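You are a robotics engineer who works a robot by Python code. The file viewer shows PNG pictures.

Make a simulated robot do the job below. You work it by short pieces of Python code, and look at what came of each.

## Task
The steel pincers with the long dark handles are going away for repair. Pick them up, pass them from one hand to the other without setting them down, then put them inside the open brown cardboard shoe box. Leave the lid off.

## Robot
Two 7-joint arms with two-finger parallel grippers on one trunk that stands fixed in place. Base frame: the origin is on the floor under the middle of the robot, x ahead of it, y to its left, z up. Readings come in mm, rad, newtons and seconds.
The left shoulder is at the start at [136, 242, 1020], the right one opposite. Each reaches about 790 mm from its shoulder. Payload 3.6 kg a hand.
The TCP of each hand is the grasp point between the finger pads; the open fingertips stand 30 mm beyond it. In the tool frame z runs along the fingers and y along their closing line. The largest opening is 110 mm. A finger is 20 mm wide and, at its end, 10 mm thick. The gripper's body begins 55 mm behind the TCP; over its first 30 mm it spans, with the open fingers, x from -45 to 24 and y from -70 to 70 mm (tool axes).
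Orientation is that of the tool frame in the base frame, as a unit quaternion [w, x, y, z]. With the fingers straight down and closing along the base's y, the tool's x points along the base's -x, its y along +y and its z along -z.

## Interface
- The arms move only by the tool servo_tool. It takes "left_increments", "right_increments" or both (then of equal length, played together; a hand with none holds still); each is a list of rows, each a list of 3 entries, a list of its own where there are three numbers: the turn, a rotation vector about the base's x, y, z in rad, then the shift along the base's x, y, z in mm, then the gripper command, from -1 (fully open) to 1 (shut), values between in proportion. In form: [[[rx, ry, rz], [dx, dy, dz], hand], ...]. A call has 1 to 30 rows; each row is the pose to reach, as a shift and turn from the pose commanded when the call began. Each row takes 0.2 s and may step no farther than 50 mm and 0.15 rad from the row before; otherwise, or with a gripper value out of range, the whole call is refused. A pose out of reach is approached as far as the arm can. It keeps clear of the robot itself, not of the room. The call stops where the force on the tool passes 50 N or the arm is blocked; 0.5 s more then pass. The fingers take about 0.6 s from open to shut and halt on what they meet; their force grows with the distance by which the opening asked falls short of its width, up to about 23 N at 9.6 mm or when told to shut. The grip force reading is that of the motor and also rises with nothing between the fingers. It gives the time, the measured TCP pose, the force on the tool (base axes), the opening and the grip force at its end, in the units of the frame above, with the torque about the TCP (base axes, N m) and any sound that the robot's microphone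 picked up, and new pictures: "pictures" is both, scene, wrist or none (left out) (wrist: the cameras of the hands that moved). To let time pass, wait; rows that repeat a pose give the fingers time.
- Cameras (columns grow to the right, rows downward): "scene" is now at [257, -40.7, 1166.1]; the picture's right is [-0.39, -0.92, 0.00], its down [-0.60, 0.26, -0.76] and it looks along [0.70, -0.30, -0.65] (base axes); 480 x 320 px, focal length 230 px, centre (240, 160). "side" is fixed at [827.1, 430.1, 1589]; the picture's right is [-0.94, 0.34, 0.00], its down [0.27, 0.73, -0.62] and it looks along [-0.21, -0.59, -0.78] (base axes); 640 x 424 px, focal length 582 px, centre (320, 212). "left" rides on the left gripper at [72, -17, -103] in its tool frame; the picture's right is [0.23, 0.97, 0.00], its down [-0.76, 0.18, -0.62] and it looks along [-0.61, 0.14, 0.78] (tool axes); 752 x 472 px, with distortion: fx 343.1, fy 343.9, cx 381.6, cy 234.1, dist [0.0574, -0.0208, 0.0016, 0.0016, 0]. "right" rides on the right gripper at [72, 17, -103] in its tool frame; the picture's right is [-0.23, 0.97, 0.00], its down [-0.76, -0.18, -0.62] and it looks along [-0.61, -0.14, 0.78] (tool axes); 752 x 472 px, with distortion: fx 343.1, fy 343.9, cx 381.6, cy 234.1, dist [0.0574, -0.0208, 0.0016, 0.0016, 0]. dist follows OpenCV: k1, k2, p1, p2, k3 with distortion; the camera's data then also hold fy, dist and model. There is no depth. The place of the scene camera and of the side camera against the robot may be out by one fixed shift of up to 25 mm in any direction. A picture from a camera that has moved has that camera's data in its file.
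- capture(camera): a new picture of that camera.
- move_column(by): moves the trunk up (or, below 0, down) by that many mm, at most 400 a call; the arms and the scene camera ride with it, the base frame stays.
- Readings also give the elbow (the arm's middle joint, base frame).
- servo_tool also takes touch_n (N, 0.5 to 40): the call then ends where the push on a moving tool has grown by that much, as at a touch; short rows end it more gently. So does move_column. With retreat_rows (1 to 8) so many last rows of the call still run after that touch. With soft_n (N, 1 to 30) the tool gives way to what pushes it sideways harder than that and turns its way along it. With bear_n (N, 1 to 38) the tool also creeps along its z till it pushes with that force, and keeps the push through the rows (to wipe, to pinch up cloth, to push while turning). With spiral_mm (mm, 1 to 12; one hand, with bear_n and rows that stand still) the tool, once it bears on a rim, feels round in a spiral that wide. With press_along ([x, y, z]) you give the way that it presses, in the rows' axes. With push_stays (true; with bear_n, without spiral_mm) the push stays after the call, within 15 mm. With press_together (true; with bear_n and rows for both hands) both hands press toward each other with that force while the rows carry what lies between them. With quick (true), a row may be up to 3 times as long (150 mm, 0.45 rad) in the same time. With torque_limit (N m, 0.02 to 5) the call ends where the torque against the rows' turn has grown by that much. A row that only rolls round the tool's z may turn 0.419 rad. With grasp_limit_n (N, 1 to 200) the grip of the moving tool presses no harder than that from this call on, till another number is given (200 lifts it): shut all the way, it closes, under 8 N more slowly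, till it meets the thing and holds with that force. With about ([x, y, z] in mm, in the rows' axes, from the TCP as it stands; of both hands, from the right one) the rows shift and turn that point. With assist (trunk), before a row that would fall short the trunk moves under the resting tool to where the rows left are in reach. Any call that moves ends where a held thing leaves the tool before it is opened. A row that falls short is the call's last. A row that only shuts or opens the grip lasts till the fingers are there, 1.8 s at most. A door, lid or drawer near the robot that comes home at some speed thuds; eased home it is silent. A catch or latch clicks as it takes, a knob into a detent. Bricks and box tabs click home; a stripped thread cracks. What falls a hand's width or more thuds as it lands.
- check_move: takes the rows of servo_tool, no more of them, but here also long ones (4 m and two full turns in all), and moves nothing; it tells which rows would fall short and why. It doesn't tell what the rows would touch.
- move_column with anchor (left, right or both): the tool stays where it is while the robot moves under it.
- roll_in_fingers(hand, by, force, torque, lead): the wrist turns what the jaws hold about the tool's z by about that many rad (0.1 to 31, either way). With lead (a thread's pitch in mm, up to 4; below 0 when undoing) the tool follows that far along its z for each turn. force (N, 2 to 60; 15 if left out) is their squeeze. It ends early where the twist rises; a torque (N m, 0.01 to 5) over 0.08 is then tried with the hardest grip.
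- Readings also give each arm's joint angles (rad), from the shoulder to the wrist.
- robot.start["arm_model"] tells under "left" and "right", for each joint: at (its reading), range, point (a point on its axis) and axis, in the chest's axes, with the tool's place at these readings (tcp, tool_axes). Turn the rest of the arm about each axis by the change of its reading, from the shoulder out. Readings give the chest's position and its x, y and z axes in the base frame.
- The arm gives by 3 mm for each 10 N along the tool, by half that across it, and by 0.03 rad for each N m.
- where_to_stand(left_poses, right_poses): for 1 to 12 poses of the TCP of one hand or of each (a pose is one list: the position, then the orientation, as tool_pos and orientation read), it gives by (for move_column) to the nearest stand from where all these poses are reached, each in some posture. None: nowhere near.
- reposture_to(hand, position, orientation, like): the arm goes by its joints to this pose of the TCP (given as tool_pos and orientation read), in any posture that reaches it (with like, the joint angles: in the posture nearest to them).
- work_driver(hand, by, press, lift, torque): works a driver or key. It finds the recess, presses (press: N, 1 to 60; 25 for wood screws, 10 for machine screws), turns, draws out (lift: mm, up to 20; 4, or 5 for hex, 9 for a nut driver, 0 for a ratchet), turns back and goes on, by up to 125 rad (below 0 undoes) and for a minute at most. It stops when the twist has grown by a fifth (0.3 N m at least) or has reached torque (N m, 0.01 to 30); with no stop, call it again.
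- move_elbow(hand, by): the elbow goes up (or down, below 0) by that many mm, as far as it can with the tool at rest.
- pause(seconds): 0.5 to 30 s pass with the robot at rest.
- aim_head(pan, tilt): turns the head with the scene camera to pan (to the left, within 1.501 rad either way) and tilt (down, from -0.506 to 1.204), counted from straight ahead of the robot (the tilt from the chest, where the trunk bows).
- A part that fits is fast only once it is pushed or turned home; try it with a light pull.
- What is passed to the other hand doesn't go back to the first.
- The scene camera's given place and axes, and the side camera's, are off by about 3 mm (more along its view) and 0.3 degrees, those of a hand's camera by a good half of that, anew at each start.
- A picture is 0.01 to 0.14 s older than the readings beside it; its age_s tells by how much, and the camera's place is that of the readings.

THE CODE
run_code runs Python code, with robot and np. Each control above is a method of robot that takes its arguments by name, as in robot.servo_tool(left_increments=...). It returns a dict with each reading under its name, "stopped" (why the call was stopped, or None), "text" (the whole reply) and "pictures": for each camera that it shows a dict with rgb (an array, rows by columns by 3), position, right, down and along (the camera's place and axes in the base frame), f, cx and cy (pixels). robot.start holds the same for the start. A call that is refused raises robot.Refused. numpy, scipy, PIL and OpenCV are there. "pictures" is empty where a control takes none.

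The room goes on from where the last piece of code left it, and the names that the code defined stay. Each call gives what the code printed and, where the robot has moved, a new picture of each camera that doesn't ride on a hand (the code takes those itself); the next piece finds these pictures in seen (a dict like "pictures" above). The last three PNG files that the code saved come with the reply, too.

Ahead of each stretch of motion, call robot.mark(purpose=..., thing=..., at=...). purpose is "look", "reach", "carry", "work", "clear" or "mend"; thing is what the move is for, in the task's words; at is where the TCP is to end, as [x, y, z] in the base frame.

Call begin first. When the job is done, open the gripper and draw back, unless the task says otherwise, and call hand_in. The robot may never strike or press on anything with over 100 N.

Request:
begin()

```text
The code runs in /workdir/runs/start0.
time_s: 0.0
left_tool_pos: [482.9, 214.2, 1028.2]
left_orientation: [0.0, -0.001, 1.0, 0.0]
left_force: [0.2, -0.2, 0.4]
left_wrist_torque: [-0.01, -0.01, 0.0]
left_width: 109.6
left_finger_force: 0.1
left_joint angles: [2.501, 0.826, -1.672, 1.89, 2.843, -2.201, 1.871]
left_elbow: [327.4, 451.6, 1149.8]
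right_tool_pos: [458.1, -254.7, 1019.1]
right_orientation: [0.0, 0.0, 1.0, 0.0]
right_force: [-0.5, -0.5, 0.9]
right_wrist_torque: [0.0, 0.03, 0.02]
right_width: 110.0
right_finger_force: 0.0
right_joint angles: [2.407, 0.981, -1.534, 2.004, -1.991, 2.358, -2.927]
right_elbow: [308.1, -486.9, 1112.7]
trunk travel left (down, up): [-140.0, 624.0]
chest position: [117.4, 0.5, 1025.8]
chest axes: [[0.9452, 0.0, -0.3266], [0.0, 1.0, 0.0], [0.3266, 0.0, 0.9452]]
head pan, tilt: [-0.403, 0.71]
at 0 s; pictures: scene, side
```

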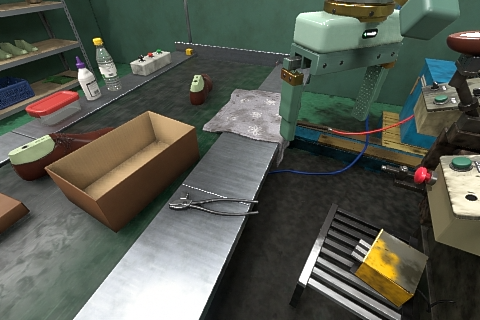

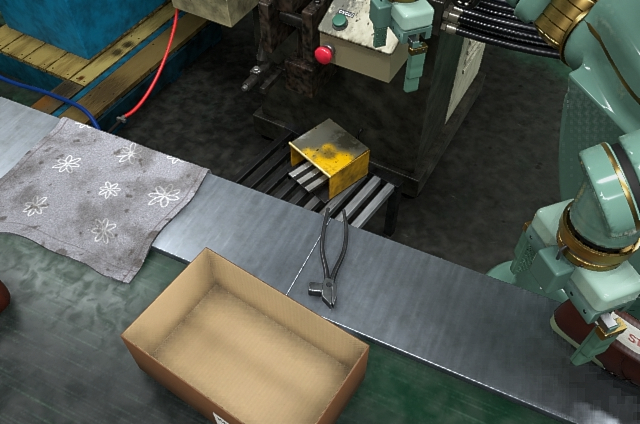

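```python
from PIL import Image
import cv2, json
print({k:(v if k not in('pictures','arm_model','text') else '...') for k,v in robot.start.items()})
print(robot.start['arm_model'])
P={}
for c in ['scene','side','left','right']:
    r=robot.capture(camera=c)
    p=r['pictures'][c]; P[c]=p
    print(c,{k:v for k,v in p.items() if k!='rgb'})
    Image.fromarray(p['rgb']).save(f'{c}0.png')
def crop(p,box,s,name):
    im=Image.fromarray(p['rgb']).crop(box); im=im.resize((im.width*s,im.height*s),Image.BICUBIC); im.save(name)
crop(P['scene'],(0,0,480,320),3,'scene_big.png')
Image.fromarray(P['left']['rgb']).save('left0.png');Image.fromarray(P['right']['rgb']).save('right0.png')
```

```text
{'stopped': None, 'text': '...', 'time_s': 0.0, 'left_tool_pos': [482.9, 214.2, 1028.2], 'left_orientation': [0.0, -0.001, 1.0, 0.0], 'left_force': [0.2, -0.2, 0.4], 'left_wrist_torque': [-0.01, -0.01, 0.0], 'left_width': 109.6, 'left_finger_force': 0.1, 'left_joint angles': [2.501, 0.826, -1.672, 1.89, 2.843, -2.201, 1.871], 'left_elbow': [327.4, 451.6, 1149.8], 'right_tool_pos': [458.1, -254.7, 1019.1], 'right_orientation': [0.0, 0.0, 1.0, 0.0], 'right_force': [-0.5, -0.5, 0.9], 'right_wrist_torque': [0.0, 0.03, 0.02], 'right_width': 110.0, 'right_finger_force': 0.0, 'right_joint angles': [2.407, 0.981, -1.534, 2.004, -1.991, 2.358, -2.927], 'right_elbow': [308.1, -486.9, 1112.7], 'trunk travel left (down, up)': [-140.0, 624.0], 'chest position': [117.4, 0.5, 1025.8], 'chest axes': [[0.9452, 0.0, -0.3266], [0.0, 1.0, 0.0], [0.3266, 0.0, 0.9452]], 'head pan, tilt': [-0.403, 0.71], 'pictures': '...', 'arm_model': '...'}
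{'left': {'at': [2.50123, 0.82502, -1.67133, 1.89019, 2.84279, -2.20086, 1.87169], 'range': [[-1.15192, 2.96706], [-0.40143, 2.56563], [-2.56563, 2.56563], [0.03491, 2.51327], [-2.86234, 2.86234], [-2.86234, 2.86234], [-3.00197, 3.00197]], 'point': [[19.2, 173.7, 0.1], [19.2, 241.7, 0.1], [57.1, 310.5, 51.1], [160.7, 451.2, 185.3], [210.1, 385.0, 235.5], [281.3, 214.3, 299.9], [299.3, 214.3, 247.9]], 'axis': [[0.0, -1.0, 0.0], [-0.8023, 0.0, 0.5969], [-0.405, -0.7345, -0.5444], [0.7543, 0.0681, -0.653], [-0.3634, 0.8717, -0.3288], [-0.9453, 0.2559, 0.2021], [-0.327, 0.0003, 0.945]], 'slides': [False, False, False, False, False, False, False], 'tcp': [343.4, 214.3, 120.4], 'tool_axes': [[-0.945, -0.001, -0.327], [-0.0008, 1.0, -0.0007], [0.327, -0.0003, -0.945]]}, 'right': {'at': [2.40698, 0.98175, -1.53362, 2.00434, -1.99142, 2.35811, -2.92709], 'range': [[-1.15192, 2.96706], [-0.40143, 2.56563], [-2.56563, 2.56563], [0.03491, 2.51327], [-2.86234, 2.86234], [-2.86234, 2.86234], [-3.00197, 3.00197]], 'point': [[19.2, -173.7, 0.1], [19.2, -241.7, 0.1], [54.1, -319.5, 38.7], [150.7, -484.9, 147.5], [196.9, -421.5, 204.0], [260.3, -254.4, 284.2], [278.3, -254.4, 232.2]], 'axis': [[0.0, -1.0, 0.0], [0.7425, 0.0, -0.6698], [0.3721, -0.8315, 0.4126], [-0.7627, -0.0206, 0.6464], [0.3237, 0.8531, 0.4092], [-0.0109, 0.8461, -0.533], [0.3265, 0.0, -0.9452]], 'slides': [False, False, False, False, False, False, False], 'tcp': [322.3, -254.4, 104.6], 'tool_axes': [[-0.9452, 0.0, -0.3265], [0.0, 1.0, 0.0], [0.3265, 0.0, -0.9452]]}}
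scene {'position': array([ 257. ,  -40.7, 1166.1]), 'right': array([-3.930e-01, -9.195e-01,  2.000e-04]), 'down': array([-0.5996,  0.2561, -0.7582]), 'along': array([ 0.6971, -0.2981, -0.652 ]), 'f': 230.3, 'cx': 240.0, 'cy': 160.0, 'age_s': 0.11}
side {'position': array([ 827.1,  430.1, 1589. ]), 'right': array([-0.9391,  0.3438,  0.    ]), 'down': array([ 0.2688,  0.7343, -0.6233]), 'along': array([-0.2143, -0.5853, -0.782 ]), 'f': 582.5, 'cx': 320.0, 'cy': 212.0, 'age_s': 0.085}
left {'position': array([ 410.1,  197.3, 1131.8]), 'right': array([-0.2289,  0.9734, -0.0011]), 'down': array([0.7624, 0.1799, 0.6216]), 'along': array([ 0.6054,  0.1415, -0.7833]), 'f': 343.1, 'cx': 381.6, 'cy': 234.1, 'fy': 343.9, 'dist': array([ 0.0574, -0.0208,  0.0016,  0.0016,  0.    ]), 'model': 'radial', 'age_s': 0.104}
right {'position': array([ 385.4, -238.3, 1123.1]), 'right': array([0.2274, 0.9739, 0.0014]), 'down': array([ 0.7622, -0.1789,  0.6221]), 'along': array([ 0.6061, -0.1404, -0.7829]), 'f': 343.1, 'cx': 381.6, 'cy': 234.1, 'fy': 343.9, 'dist': array([ 0.0574, -0.0208,  0.0016,  0.0016,  0.    ]), 'model': 'radial', 'age_s': 0.088}
at 0 s; pictures: scene_big.png, left0.png, right0.png
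```

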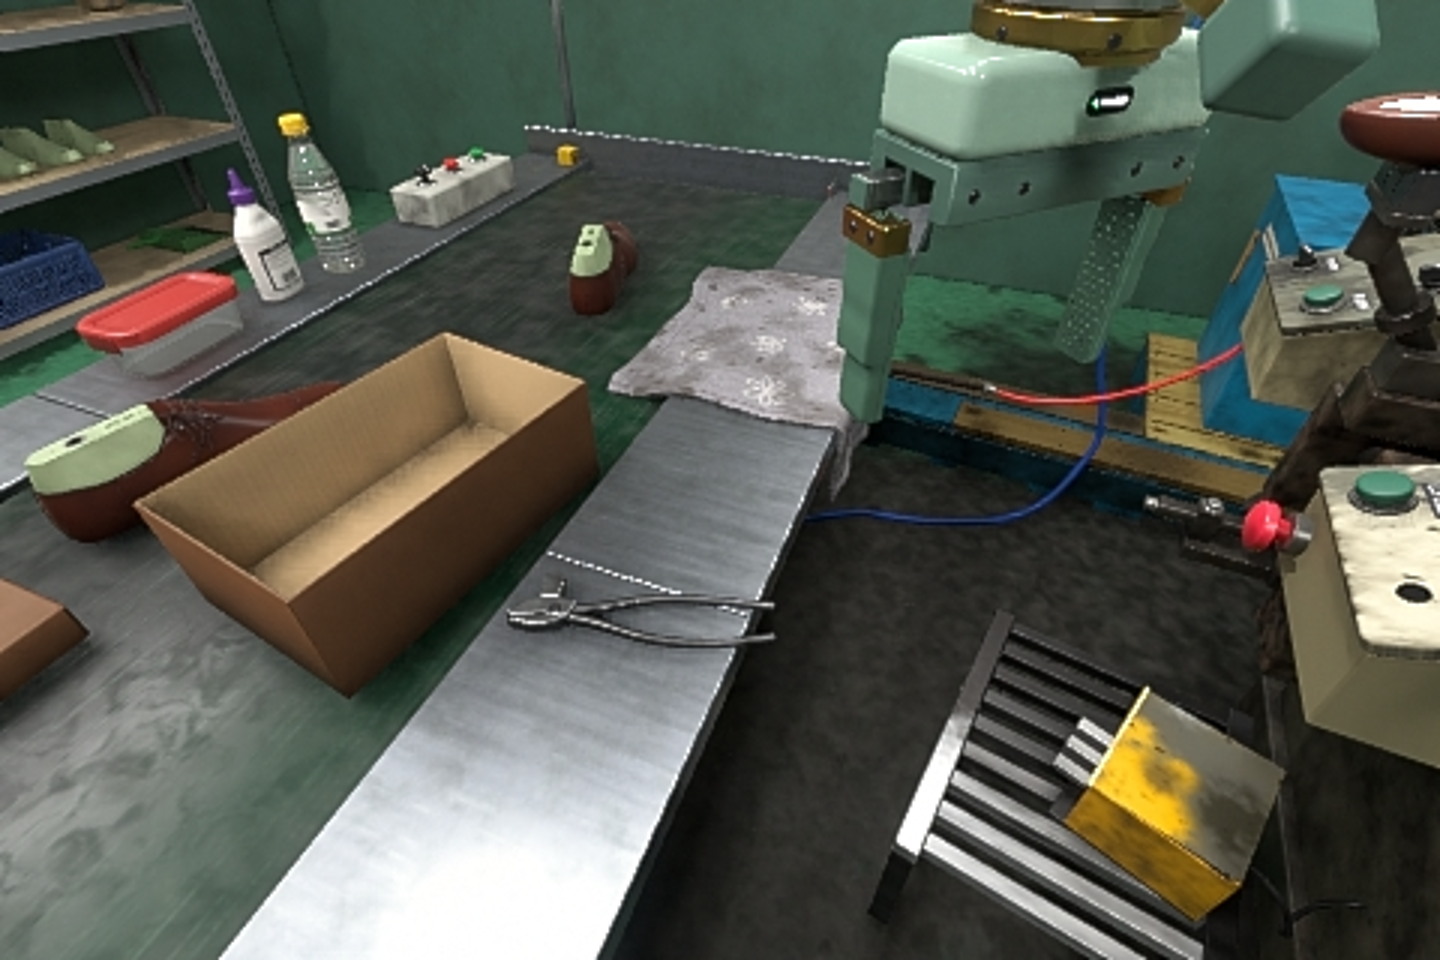

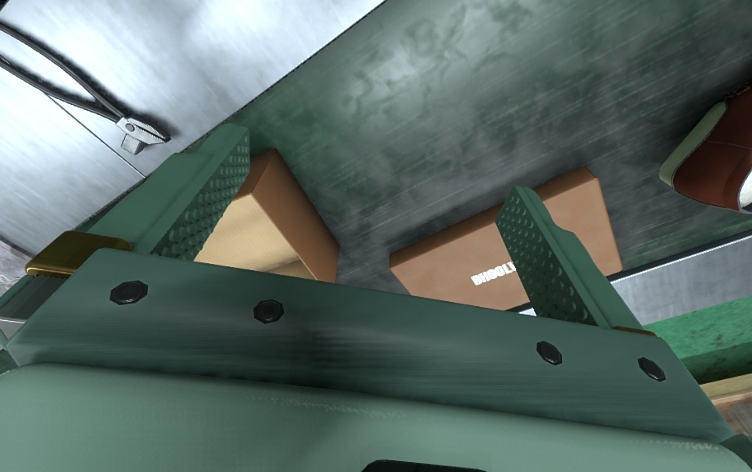

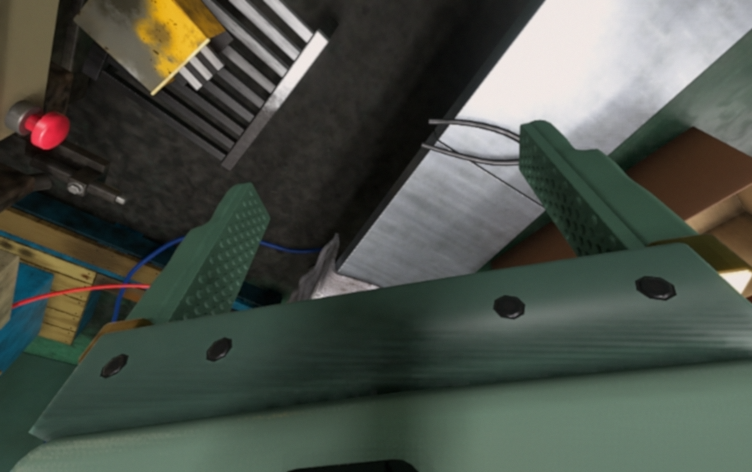

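```python
def crop(p,box,s,name):
    im=Image.fromarray(p['rgb']).crop(box); im=im.resize((im.width*s,im.height*s),Image.BICUBIC); im.save(name)
crop(P['scene'],(150,170,280,240),10,'a.png')
crop(P['side'],(280,195,380,320),8,'b.png')
crop(P['left'],(0,0,200,180),6,'c.png')
```

```text
at 0 s; pictures: a.png, b.png, c.png
```

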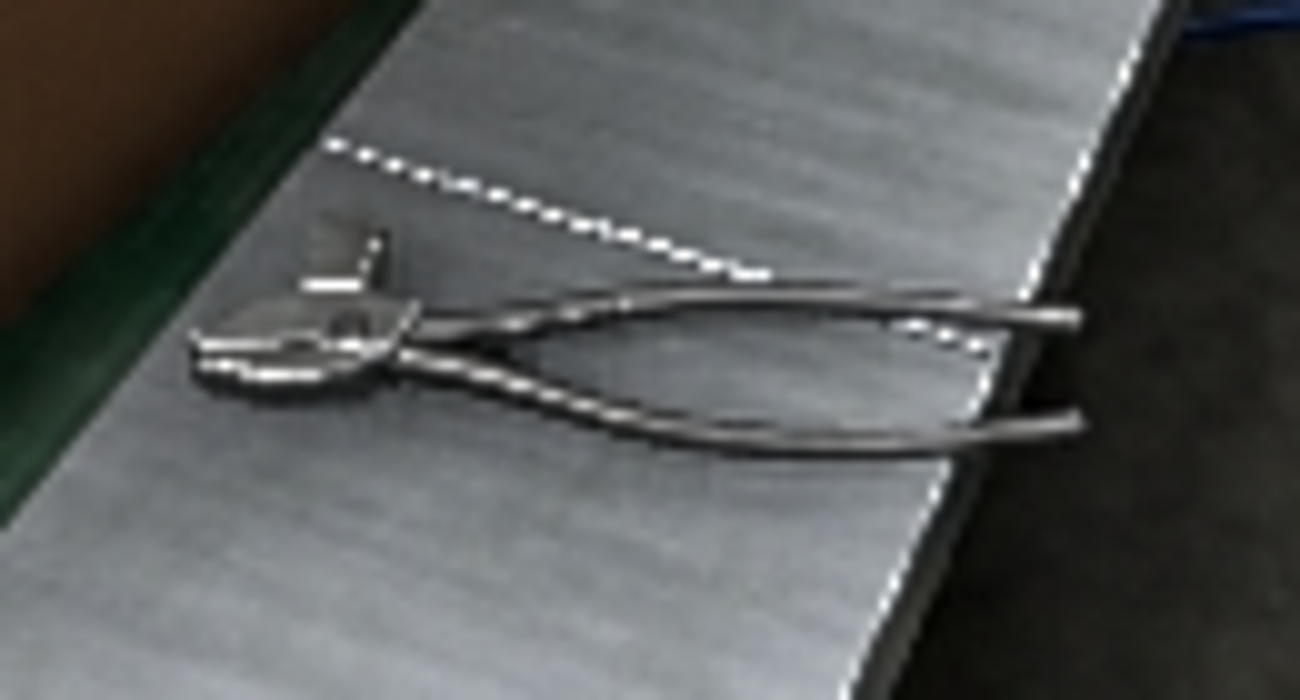

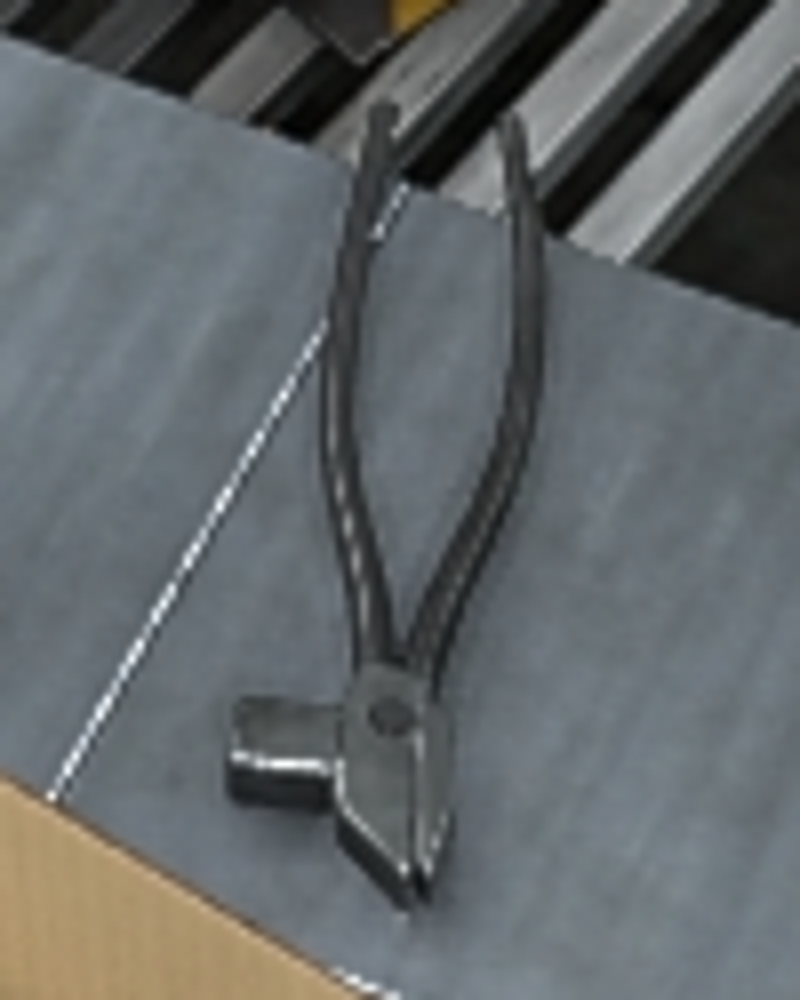

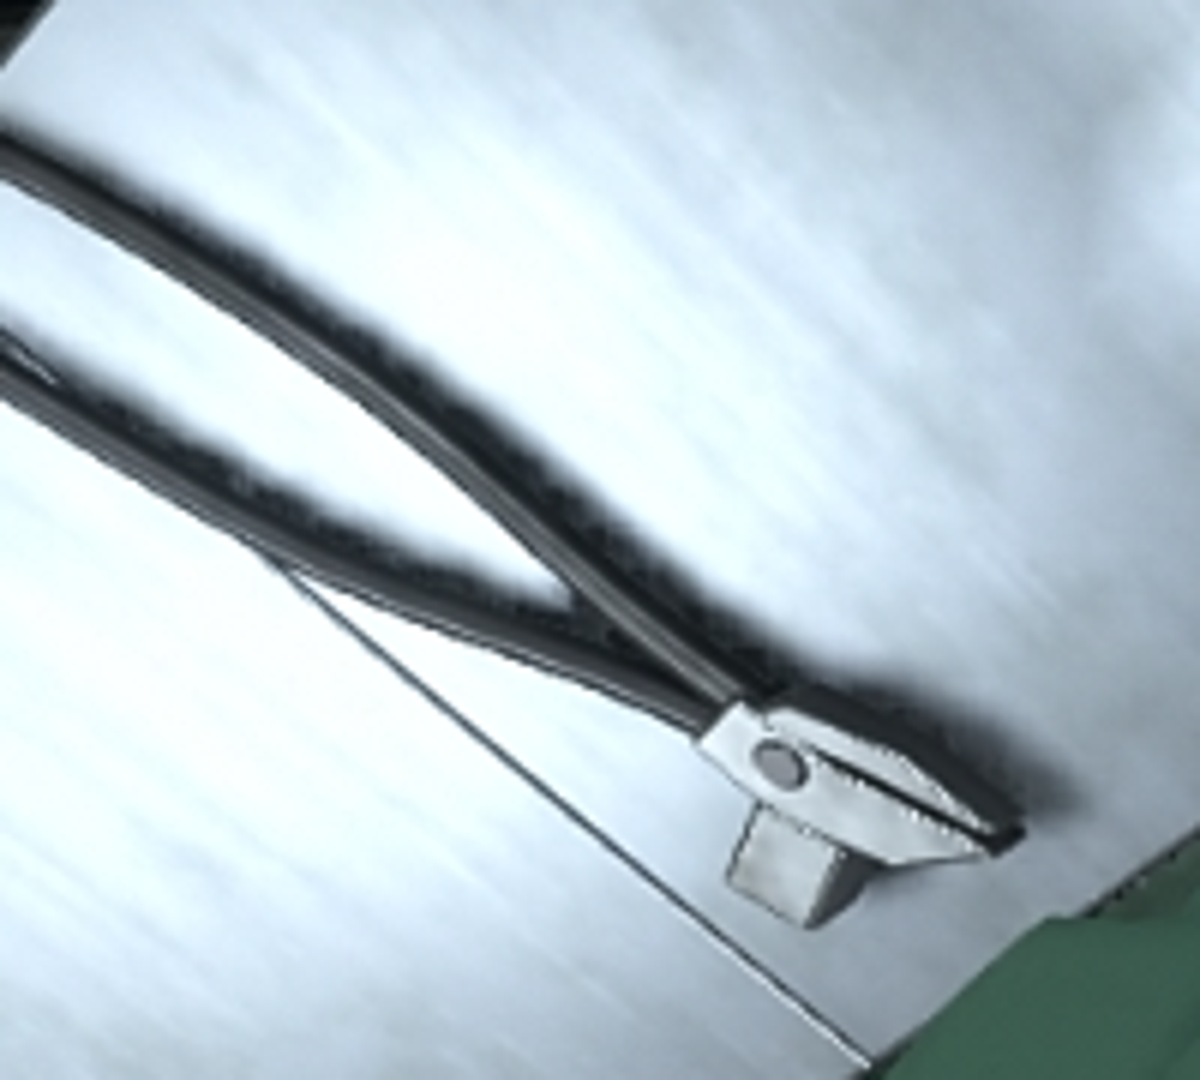

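```python
def ray(p,u,v):
    if 'dist' in p and p['dist'] is not None:
        K=np.array([[p['f'],0,p['cx']],[0,p.get('fy',p['f']),p['cy']],[0,0,1]])
        x,y=cv2.undistortPoints(np.array([[[u,v]]],float),K,np.array(p['dist']))[0,0]
    else:
        x,y=(u-p['cx'])/p['f'],(v-p['cy'])/p['f']
    d=np.array(p['along'])+x*np.array(p['right'])+y*np.array(p['down'])
    return np.array(p['position'],float),d/np.linalg.norm(d)
def proj(p,X):
    d=np.array(X,float)-p['position']
    c=np.array([d@p['right'],d@p['down'],d@p['along']])
    if 'dist' in p and p['dist'] is not None:
        K=np.array([[p['f'],0,p['cx']],[0,p.get('fy',p['f']),p['cy']],[0,0,1]])
        return cv2.projectPoints(c.reshape(1,3),np.zeros(3),np.zeros(3),K,np.array(p['dist']))[0][0,0]
    return np.array([p['cx']+p['f']*c[0]/c[2],p['cy']+p['f']*c[1]/c[2]])
def tri(obs):
    A=np.zeros((3,3));b=np.zeros(3);R=[]
    for p,u,v in obs:
        o,d=ray(p,u,v);M=np.eye(3)-np.outer(d,d);A+=M;b+=M@o;R.append((o,M))
    X=np.linalg.solve(A,b)
    return X.round(1),[round(float(np.linalg.norm(M@(X-o))),1) for o,M in R]
def onz(p,u,v,z):
    o,d=ray(p,u,v);return (o+d*(z-o[2])/d[2]).round(1)
S,D,L,Rr=P['scene'],P['side'],P['left'],P['right']
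sc=lambda x,y:(S,150+x/10,170+y/10)
sd=lambda x,y:(D,280+x/8,195+y/8)
lf=lambda x,y:(L,x/6,y/6)
print('pivot',tri([sc(348,326),sd(390,716),lf(780,765)]),tri([sc(348,326),sd(390,716)]),tri([sd(390,716),lf(780,765)]),tri([sc(348,326),lf(780,765)]))
print('tip',tri([sc(195,348),sd(415,875),lf(995,845)]),tri([sc(195,348),sd(415,875)]))
print('h far',tri([sc(1082,318),sd(383,103),(Rr,422,145)]),tri([sc(1082,318),sd(383,103)]))
print('h near',tri([sc(1084,420),sd(510,115),(Rr,429,121)]),tri([sc(1084,420),sd(510,115)]))
print('box',tri([(S,446/3,334/3),(D,122,336)]),tri([(S,584/3,381/3),(D,207,247)]),tri([(S,290/3,603/3),(D,369,346),(L,275,149)]))
crop(Rr,(400,90,560,220),7,'a.png')
crop(D,(100,230,400,424),4,'b.png')
crop(D,(340,0,640,424),3,'c.png')
```

```text
pivot (array([632.6, -57.3, 729.4]), [0.4, 1.2, 1.3]) (array([632.1, -57.9, 729.8]), [0.5, 0.5]) (array([632.6, -56.6, 730.5]), [1.2, 1.2]) (array([634.4, -57.6, 726.7]), [0.1, 0.1])
tip (array([641.4, -21.2, 727.3]), [1.3, 1.0, 1.8]) (array([640.7, -22. , 727.8]), [0.6, 0.6])
h far (array([ 572.2, -226.9,  717.9]), [2.4, 1.7, 2.9]) (array([ 571.5, -223.9,  720.7]), [0.2, 0.2])
h near (array([ 544.8, -214. ,  717. ]), [2.6, 2.0, 3.1]) (array([ 544.2, -210.5,  720.3]), [0.1, 0.1])
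box (array([964.5, -32.6, 811.6]), [1.1, 1.1]) (array([ 811.7, -141. ,  816.8]), [1.5, 1.5]) (array([619.1, 107.7, 795.7]), [21.5, 13.6, 32.6])
at 0 s; pictures: a.png, b.png, c.png
```

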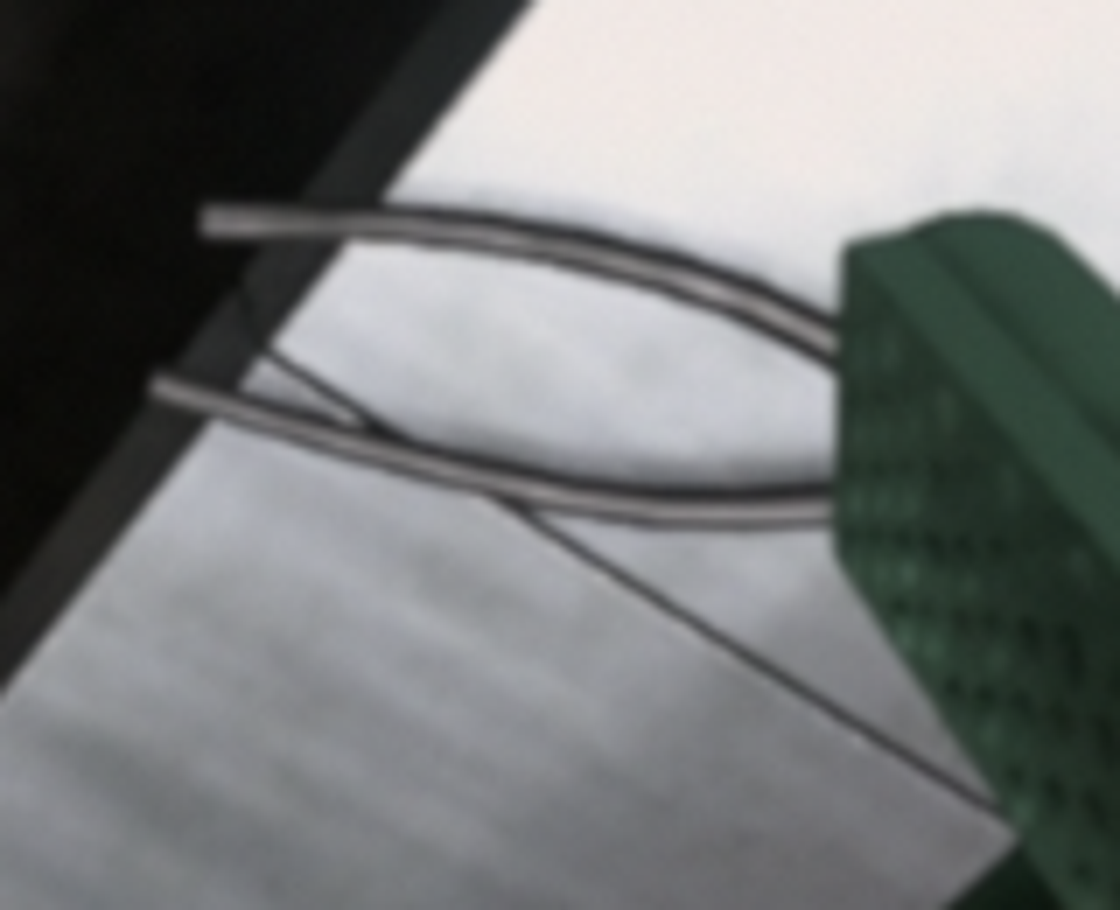

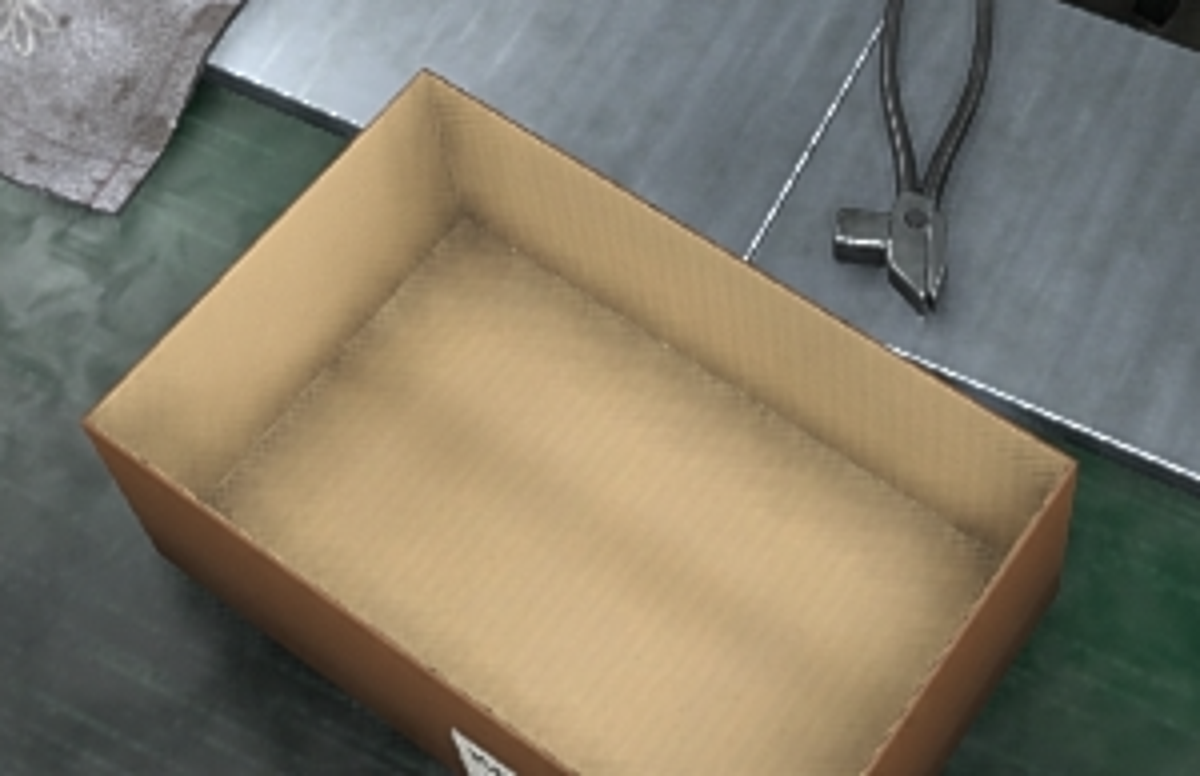

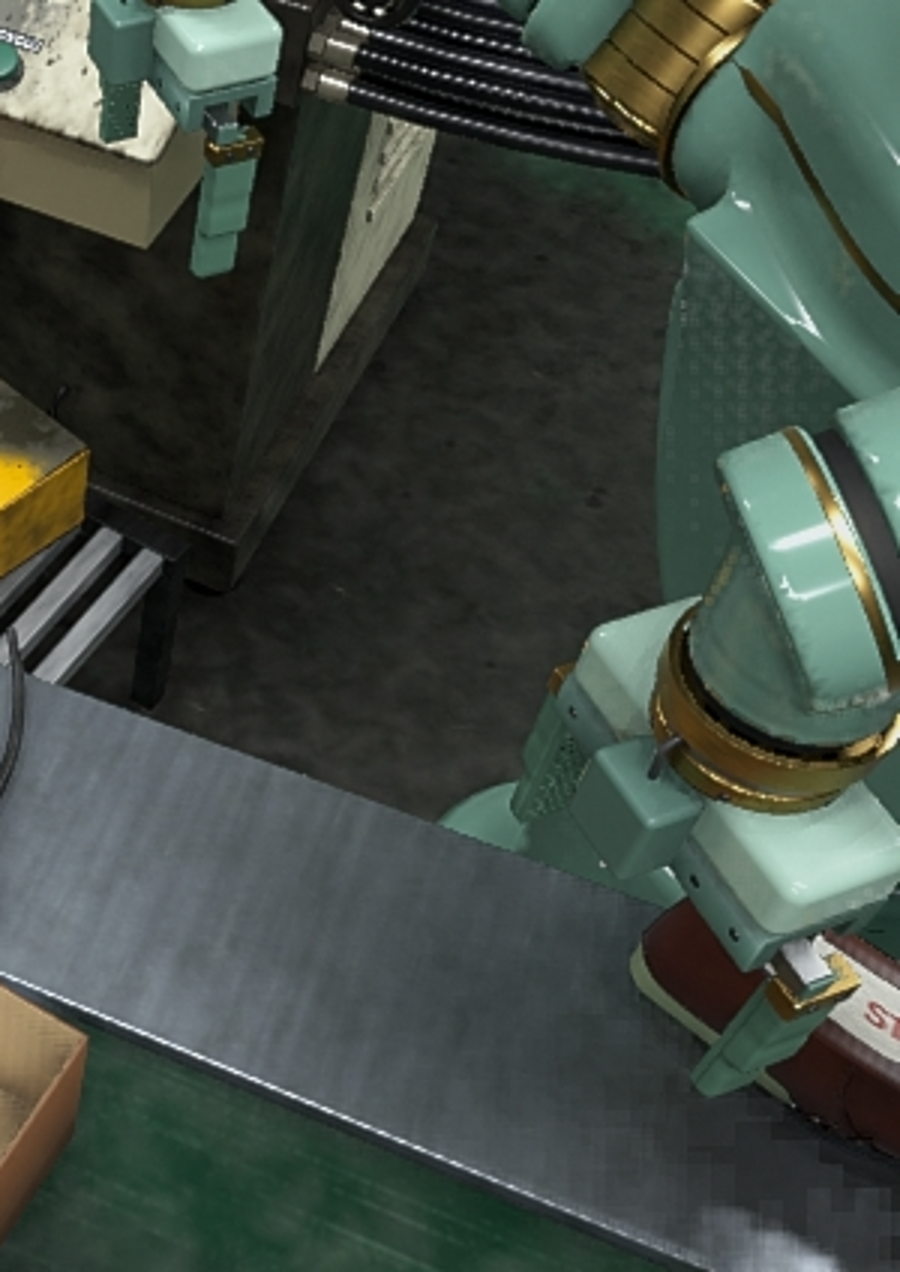

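```python
from scipy.optimize import least_squares
rt=lambda x,y:(Rr,400+x/7,90+y/7)
sb=lambda x,y:(D,100+x/4,230+y/4)
s3=lambda x,y:(S,x/3,y/3)
pts={
'pivot':[sc(348,326),sd(390,716),lf(780,765)],
'tip':[sc(195,348),sd(415,875),lf(995,845)],
'hfar':[sc(1082,318),sd(383,103),rt(152,385)],
'hnear':[sc(1084,420),sd(510,115),rt(201,221)],
'seam_near':[sc(1000,352),sd(408,187),rt(266,346)],
'blockA':[sd(232,752),lf(812,905)],
'box_near_top':[s3(290,603),sb(1076,464)],
'box_near_bot':[s3(350,696),sb(1058,592),(L,275,149)],
'boxB':[s3(584,381),sb(425,68)],
'boxC':[s3(446,334),sb(83,424)],
'boxB_in':[s3(511,435),sb(470,222)],
'boxC_in':[s3(467,421),sb(205,505)],
}
for k,o in pts.items(): print(k,tri(o))
use=['pivot','tip','hfar','hnear','seam_near','box_near_bot']
def res(x):
    r=[]
    for i,k in enumerate(use):
        X=x[3+3*i:6+3*i]
        for p,u,v in pts[k]:
            Xs=X-x[:3] if (p is S or p is D) else X
            r+=list(proj(p,Xs)-[u-.5,v-.5])
    return np.array(r)
x0=np.concatenate([[0,0,0]]+[tri(pts[k])[0] for k in use])
f=least_squares(res,x0);print(f.x[:3].round(1),f.x[3:].reshape(-1,3).round(1),f.fun.round(1))
for nm,c,tp in [('L',D,np.array([482.9,214.2,1028.2])),('R',D,np.array([458.1,-254.7,1019.1])),('R',S,np.array([458.1,-254.7,1019.1]))]:
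    for s in(-1,1): print(nm,proj(c,tp+[0,s*60,-30]))
print((340+215/3,275/3),(340+712/3,1087/3))
```

```text
pivot (array([632.6, -57.3, 729.4]), [0.4, 1.2, 1.3])
tip (array([641.4, -21.2, 727.3]), [1.3, 1.0, 1.8])
hfar (array([ 572.2, -227.1,  717.7]), [2.6, 1.8, 3.0])
hnear (array([ 545.1, -214.2,  716.9]), [2.6, 2.3, 3.4])
seam_near (array([ 573.7, -206. ,  711.5]), [3.0, 1.8, 3.1])
blockA (array([666.5, -61.6, 725.1]), [2.4, 2.4])
box_near_top (array([632.9, 103.9, 811.3]), [0.6, 0.6])
box_near_bot (array([634.1, 104.3, 700.3]), [1.2, 2.1, 1.2])
boxB (array([ 812.8, -141.4,  816.3]), [1.8, 1.8])
boxC (array([966.1, -33. , 811.1]), [1.6, 1.6])
boxB_in (array([809.3, -73.4, 785.3]), [11.6, 11.6])
boxC_in (array([940.6, -31.9, 719.5]), [4.9, 4.9])
[  5.3  -5.6 -15.2] [[ 638.5  -63.4  717.7]
 [ 647.5  -26.5  715.4]
 [ 577.5 -230.2  706.1]
 [ 550.  -217.1  705.2]
 [ 578.5 -208.7  699.8]
 [ 640.5   99.8  687.5]] [ 0.3 -0.8  0.2  0.   0.3 -0.2 -0.5 -0.3 -0.2  0.3 -0.2 -0.4  0.7  0.
  0.1  0.3  0.2  0.2  0.7  0.2  0.1  0.2  0.3  0.2  0.7  0.7  0.4  0.2
  0.2  0.7 -1.  -0.  -0.7 -0.1 -0.2 -0.6]
L [510.79698137 273.09554702]
L [570.49632072 361.79931702]
R [373.54602559  50.90072583]
R [403.95708035  94.68326954]
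R [358.04535476 121.38596508]
R [287.76771176 140.27920608]
(411.6666666666667, 91.66666666666667) (577.3333333333334, 362.3333333333333)
at 0 s; pictures: none, as the robot has not moved
```

```python
from scipy.spatial.transform import Rotation as Rot
from PIL import ImageDraw
def q2R(q): return Rot.from_quat([q[1],q[2],q[3],q[0]]).as_matrix()
def R2q(R):
    q=Rot.from_matrix(R).as_quat();return [float(q[3]),float(q[0]),float(q[1]),float(q[2])]
def overlay(p,box,s,polys,name=None):
    im=Image.fromarray(p['rgb']).crop(box); im=im.resize((im.width*s,im.height*s),Image.BICUBIC)
    d=ImageDraw.Draw(im)
    for poly,col in polys:
        uv=[tuple(((proj(p,X)+.5)-box[:2])*s) for X in poly]
        if len(uv)==1: d.ellipse([uv[0][0]-3,uv[0][1]-3,uv[0][0]+3,uv[0][1]+3],outline=col)
        else: d.line(uv,fill=col,width=1)
    if name: im.save(name)
    return im
def tipsq(pos,q,w,sh):
    R=q2R(q);out=[]
    for s in(-1,1):
        out.append([np.array(pos)+R@np.array([x,s*(w/2+y),30])-sh for x,y in[(-10,0),(10,0),(10,10),(-10,10),(-10,0)]])
    return out
st=robot.start
sh=f.x[:3]
def both(h): return [(t,'red') for t in tipsq(st[h+'_tool_pos'],st[h+'_orientation'],st[h+'_width'],0)]+[(t,'yellow') for t in tipsq(st[h+'_tool_pos'],st[h+'_orientation'],st[h+'_width'],sh)]
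overlay(D,(490,240,620,390),7,both('left'),'a.png')
overlay(D,(350,10,450,120),8,both('right'),'b.png')
overlay(S,(260,70,400,160),8,both('right'),'c.png')
```

```text
at 0 s; pictures: a.png, b.png, c.png
```

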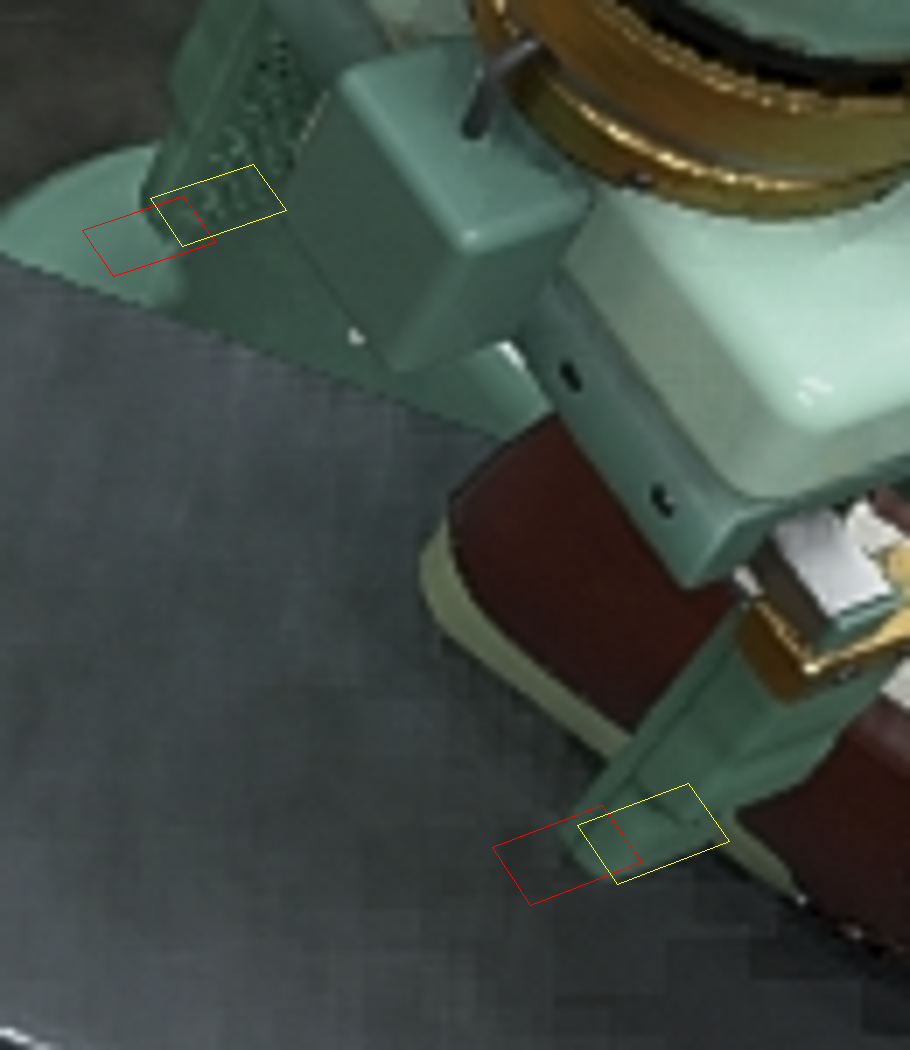

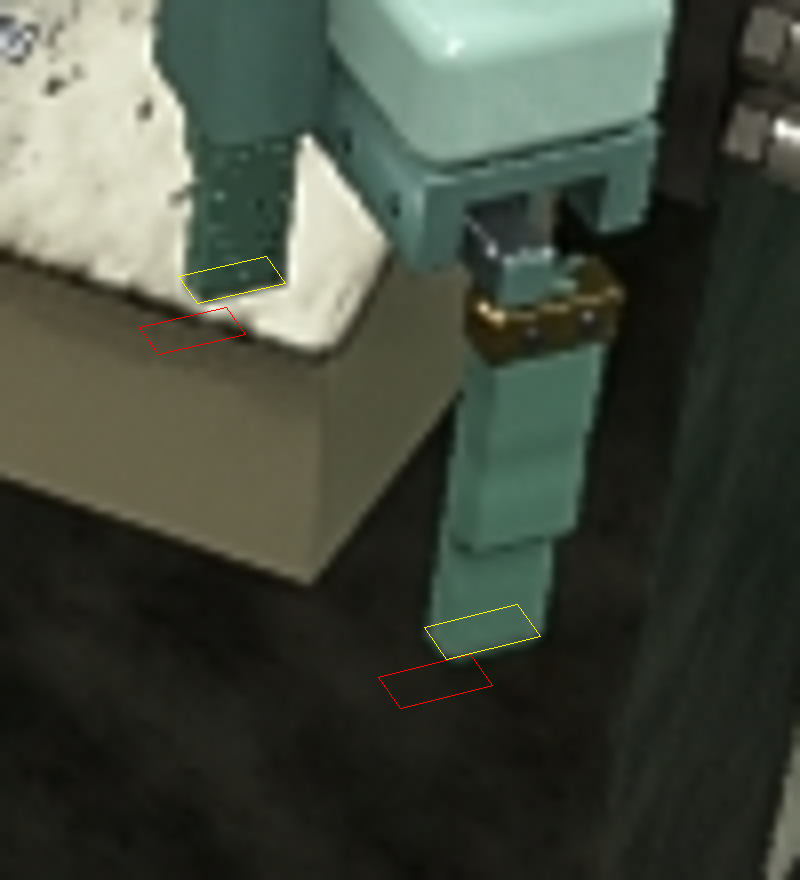

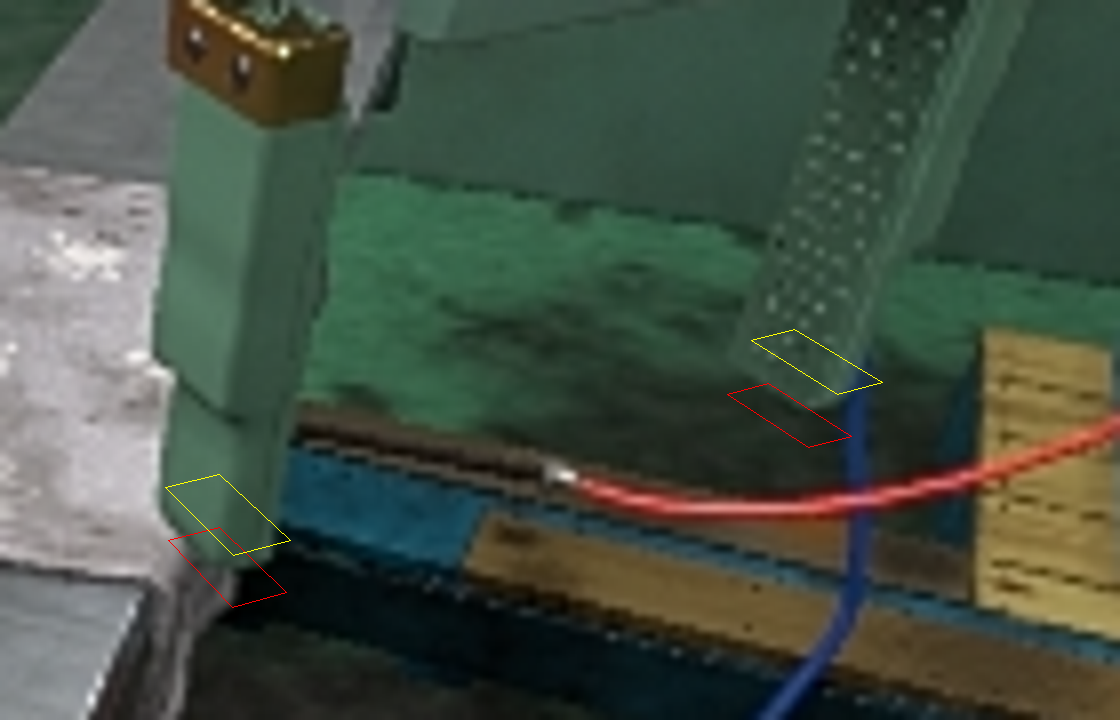

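```python
SH=np.array([5.3,-5.3,-14.3])
def fix(p): 
    q=dict(p); q['position']=np.array(p['position'])+SH; return q
Sf,Df=fix(S),fix(D)
def projN(p,X):
    d=X-p['position'];c=np.stack([d@p['right'],d@p['down'],d@p['along']],-1)
    x,y=c[...,0]/c[...,2],c[...,1]/c[...,2]
    if p.get('dist') is not None:
        k1,k2,p1,p2,k3=p['dist'];r2=x*x+y*y;g=1+k1*r2+k2*r2*r2
        x,y=x*g+2*p1*x*y+p2*(r2+2*x*x),y*g+p1*(r2+2*y*y)+2*p2*x*y
    return p['cx']+p['f']*x,p['cy']+p.get('fy',p['f'])*y
def rect(p,O,ea,eb,ar,br,s=5,grid=True):
    a=np.arange(ar[0],ar[1],1/s);b=np.arange(br[0],br[1],1/s)
    X=np.array(O)+a[None,:,None]*ea+b[:,None,None]*eb
    u,v=projN(p,X)
    im=Image.fromarray(cv2.remap(p['rgb'],u.astype('f4'),v.astype('f4'),cv2.INTER_CUBIC))
    d=ImageDraw.Draw(im)
    if grid:
        for t in range(int(np.ceil(ar[0]/20))*20,int(ar[1]),20):
            d.line([((t-ar[0])*s,0),((t-ar[0])*s,im.height)],fill=(255,255,0) if t==0 else (255,90,90),width=1);d.text(((t-ar[0])*s+2,2),str(t),fill='red')
        for t in range(int(np.ceil(br[0]/20))*20,int(br[1]),20):
            d.line([(0,(t-br[0])*s),(im.width,(t-br[0])*s)],fill=(255,255,0) if t==0 else (255,90,90),width=1);d.text((2,(t-br[0])*s+2),str(t),fill='red')
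    return im
def stack(ims,name):
    W=max(i.width for i in ims);H=sum(i.height for i in ims);o=Image.new('RGB',(W,H));y=0
    for i in ims:o.paste(i,(0,y));y+=i.height
    o.save(name)
th=np.radians(65);ea=np.array([np.cos(th),np.sin(th),0]);eb=np.array([np.sin(th),-np.cos(th),0])
stack([rect(p,[638.5,-63.4,709],ea,eb,(-200,60),(-40,45),5) for p in(Df,L,Sf)],'a.png')
def Rdown(yaw,tilt=0):
    # tool +x points along yaw (deg); tilt>0 swings the fingers toward +x of tool
    a=np.radians(yaw);x=np.array([np.cos(a),np.sin(a),0]);z=np.array([0,0,-1.]);y=np.cross(z,x)
    return np.column_stack([x,y,z])@Rot.from_rotvec([0,np.radians(tilt),0]).as_matrix()
def pose(p,R): return [float(v) for v in p]+R2q(R)
for h in('left','right'):
  for nm,p,R in [('pick',[628,-86,732],Rdown(245)),('pick2',[628,-86,732],Rdown(65))]+[(f'box{y} {t}',[775,70,722],Rdown(y,t)) for y,t in[(126.3,0),(-53.7,0),(126.3,-20),(-53.7,20),(-53.7,35)]]:
    r=robot.where_to_stand(**{h+'_poses':[pose(p,R)]});print(h,nm,r['text'][:200])
```

```text
left pick by: -100.0
left pick2 by: -100.0
left box126.3 0 by: None
left box-53.7 0 by: None
left box126.3 -20 by: -100.0
left box-53.7 20 by: -100.0
left box-53.7 35 by: -100.0
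right pick by: -100.0
right pick2 by: -100.0
right box126.3 0 by: None
right box-53.7 0 by: None
right box126.3 -20 by: None
right box-53.7 20 by: None
right box-53.7 35 by: None
at 0 s; pictures: scene, side, a.png
```

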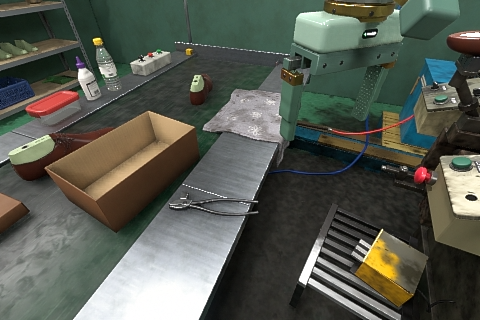

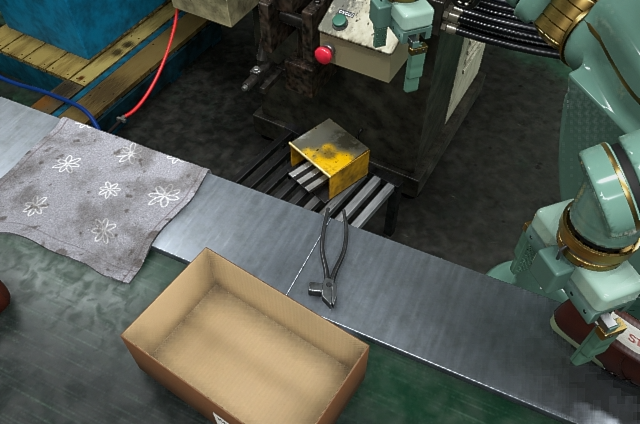

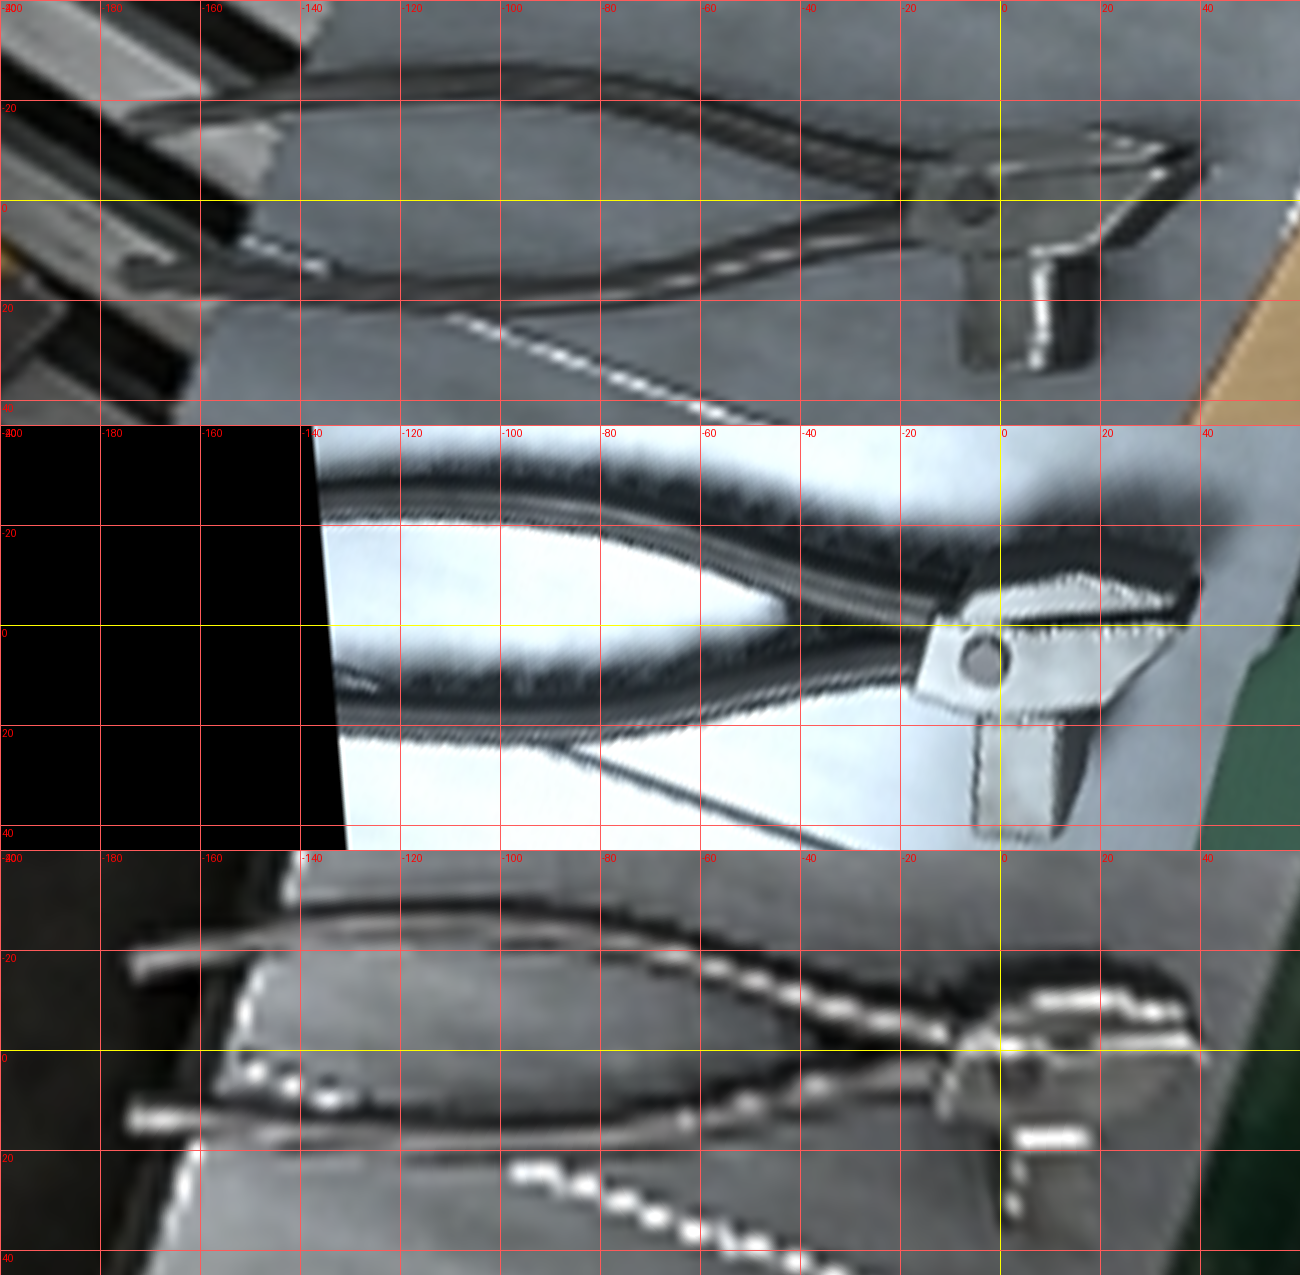

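```python
print('rail outer',onz(Df,210,172,700),onz(Df,488,274,700),onz(Df,560,302,700))
print('rail inner',onz(Df,152,246,700),onz(Df,580,424,700))
print('shoe',onz(Df,552,322,720),onz(Df,640,350,780))
print('red btn',tri([(Sf,423,175),(Df,324,55)]),tri([(Df,324,55),(Rr,48,130)]))
print('green btn',tri([(Sf,461,162),(Df,340,20)]))
print('ctl corner',tri([(Sf,441,156),(Df,319,28)]), onz(Df,391,54,860))
zt=798
C=[tri([(Sf,290/3,603/3),(Df,369,346)])[0],tri([(Sf,584/3,381/3),(Df,206.3,247)])[0],tri([(Sf,446/3,334/3),(Df,120.8,336)])[0],onz(Sf,135/3,503/3,797)]
print(np.array(C))
bu=np.array([np.cos(np.radians(-53.7)),np.sin(np.radians(-53.7)),0]);bv=np.array([-bu[1],bu[0],0])
B0=np.array([714.5,152.5,690])
for t in(0,10,15,20,25,30,35,40,45):
  row=[]
  for d in(70,90,110,130,150,170,190):
    R=Rdown(-53.7,t);c=B0+bu*d+[0,0,9]
    r=robot.where_to_stand(left_poses=[pose(c-R[:,2]*22,R)]);row.append(r['by'])
  print(t,row)
```

```text
rail outer [ 766.8 -404.3  700. ] [361.7   4.1 700. ] [275.  96. 700.]
rail inner [ 909.6 -260.9  700. ] [368.  282.1 700. ]
shoe [321.7 130.6 720. ] [262.6 234.6 780. ]
red btn (array([ 449.6, -594.6,  772.4]), [0.6, 0.6]) (array([ 446.2, -606.4,  766.4]), [2.1, 2.1])
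green btn (array([ 410. , -602.8,  844.3]), [3.2, 3.2])
ctl corner (array([ 451.4, -622.1,  822.1]), [2.9, 2.9]) [ 364.  -441.1  860. ]
[[ 638.2   98.6  797. ]
 [ 818.  -146.6  802.1]
 [ 971.3  -38.3  796.8]
 [ 791.2  210.1  797. ]]
0 [None, None, None, None, None, None, None]
10 [-100.0, None, None, None, None, None, None]
15 [-100.0, -100.0, None, None, None, None, None]
20 [-100.0, -100.0, -100.0, None, None, None, None]
25 [-100.0, -100.0, -100.0, -100.0, None, None, None]
30 [-100.0, -100.0, -100.0, -100.0, -100.0, None, None]
35 [-100.0, -100.0, -100.0, -100.0, -100.0, None, None]
40 [-100.0, -100.0, -100.0, -100.0, -100.0, -100.0, None]
45 [-100.0, -100.0, -100.0, -100.0, -100.0, -100.0, -100.0]
at 0 s; pictures: scene, side
```

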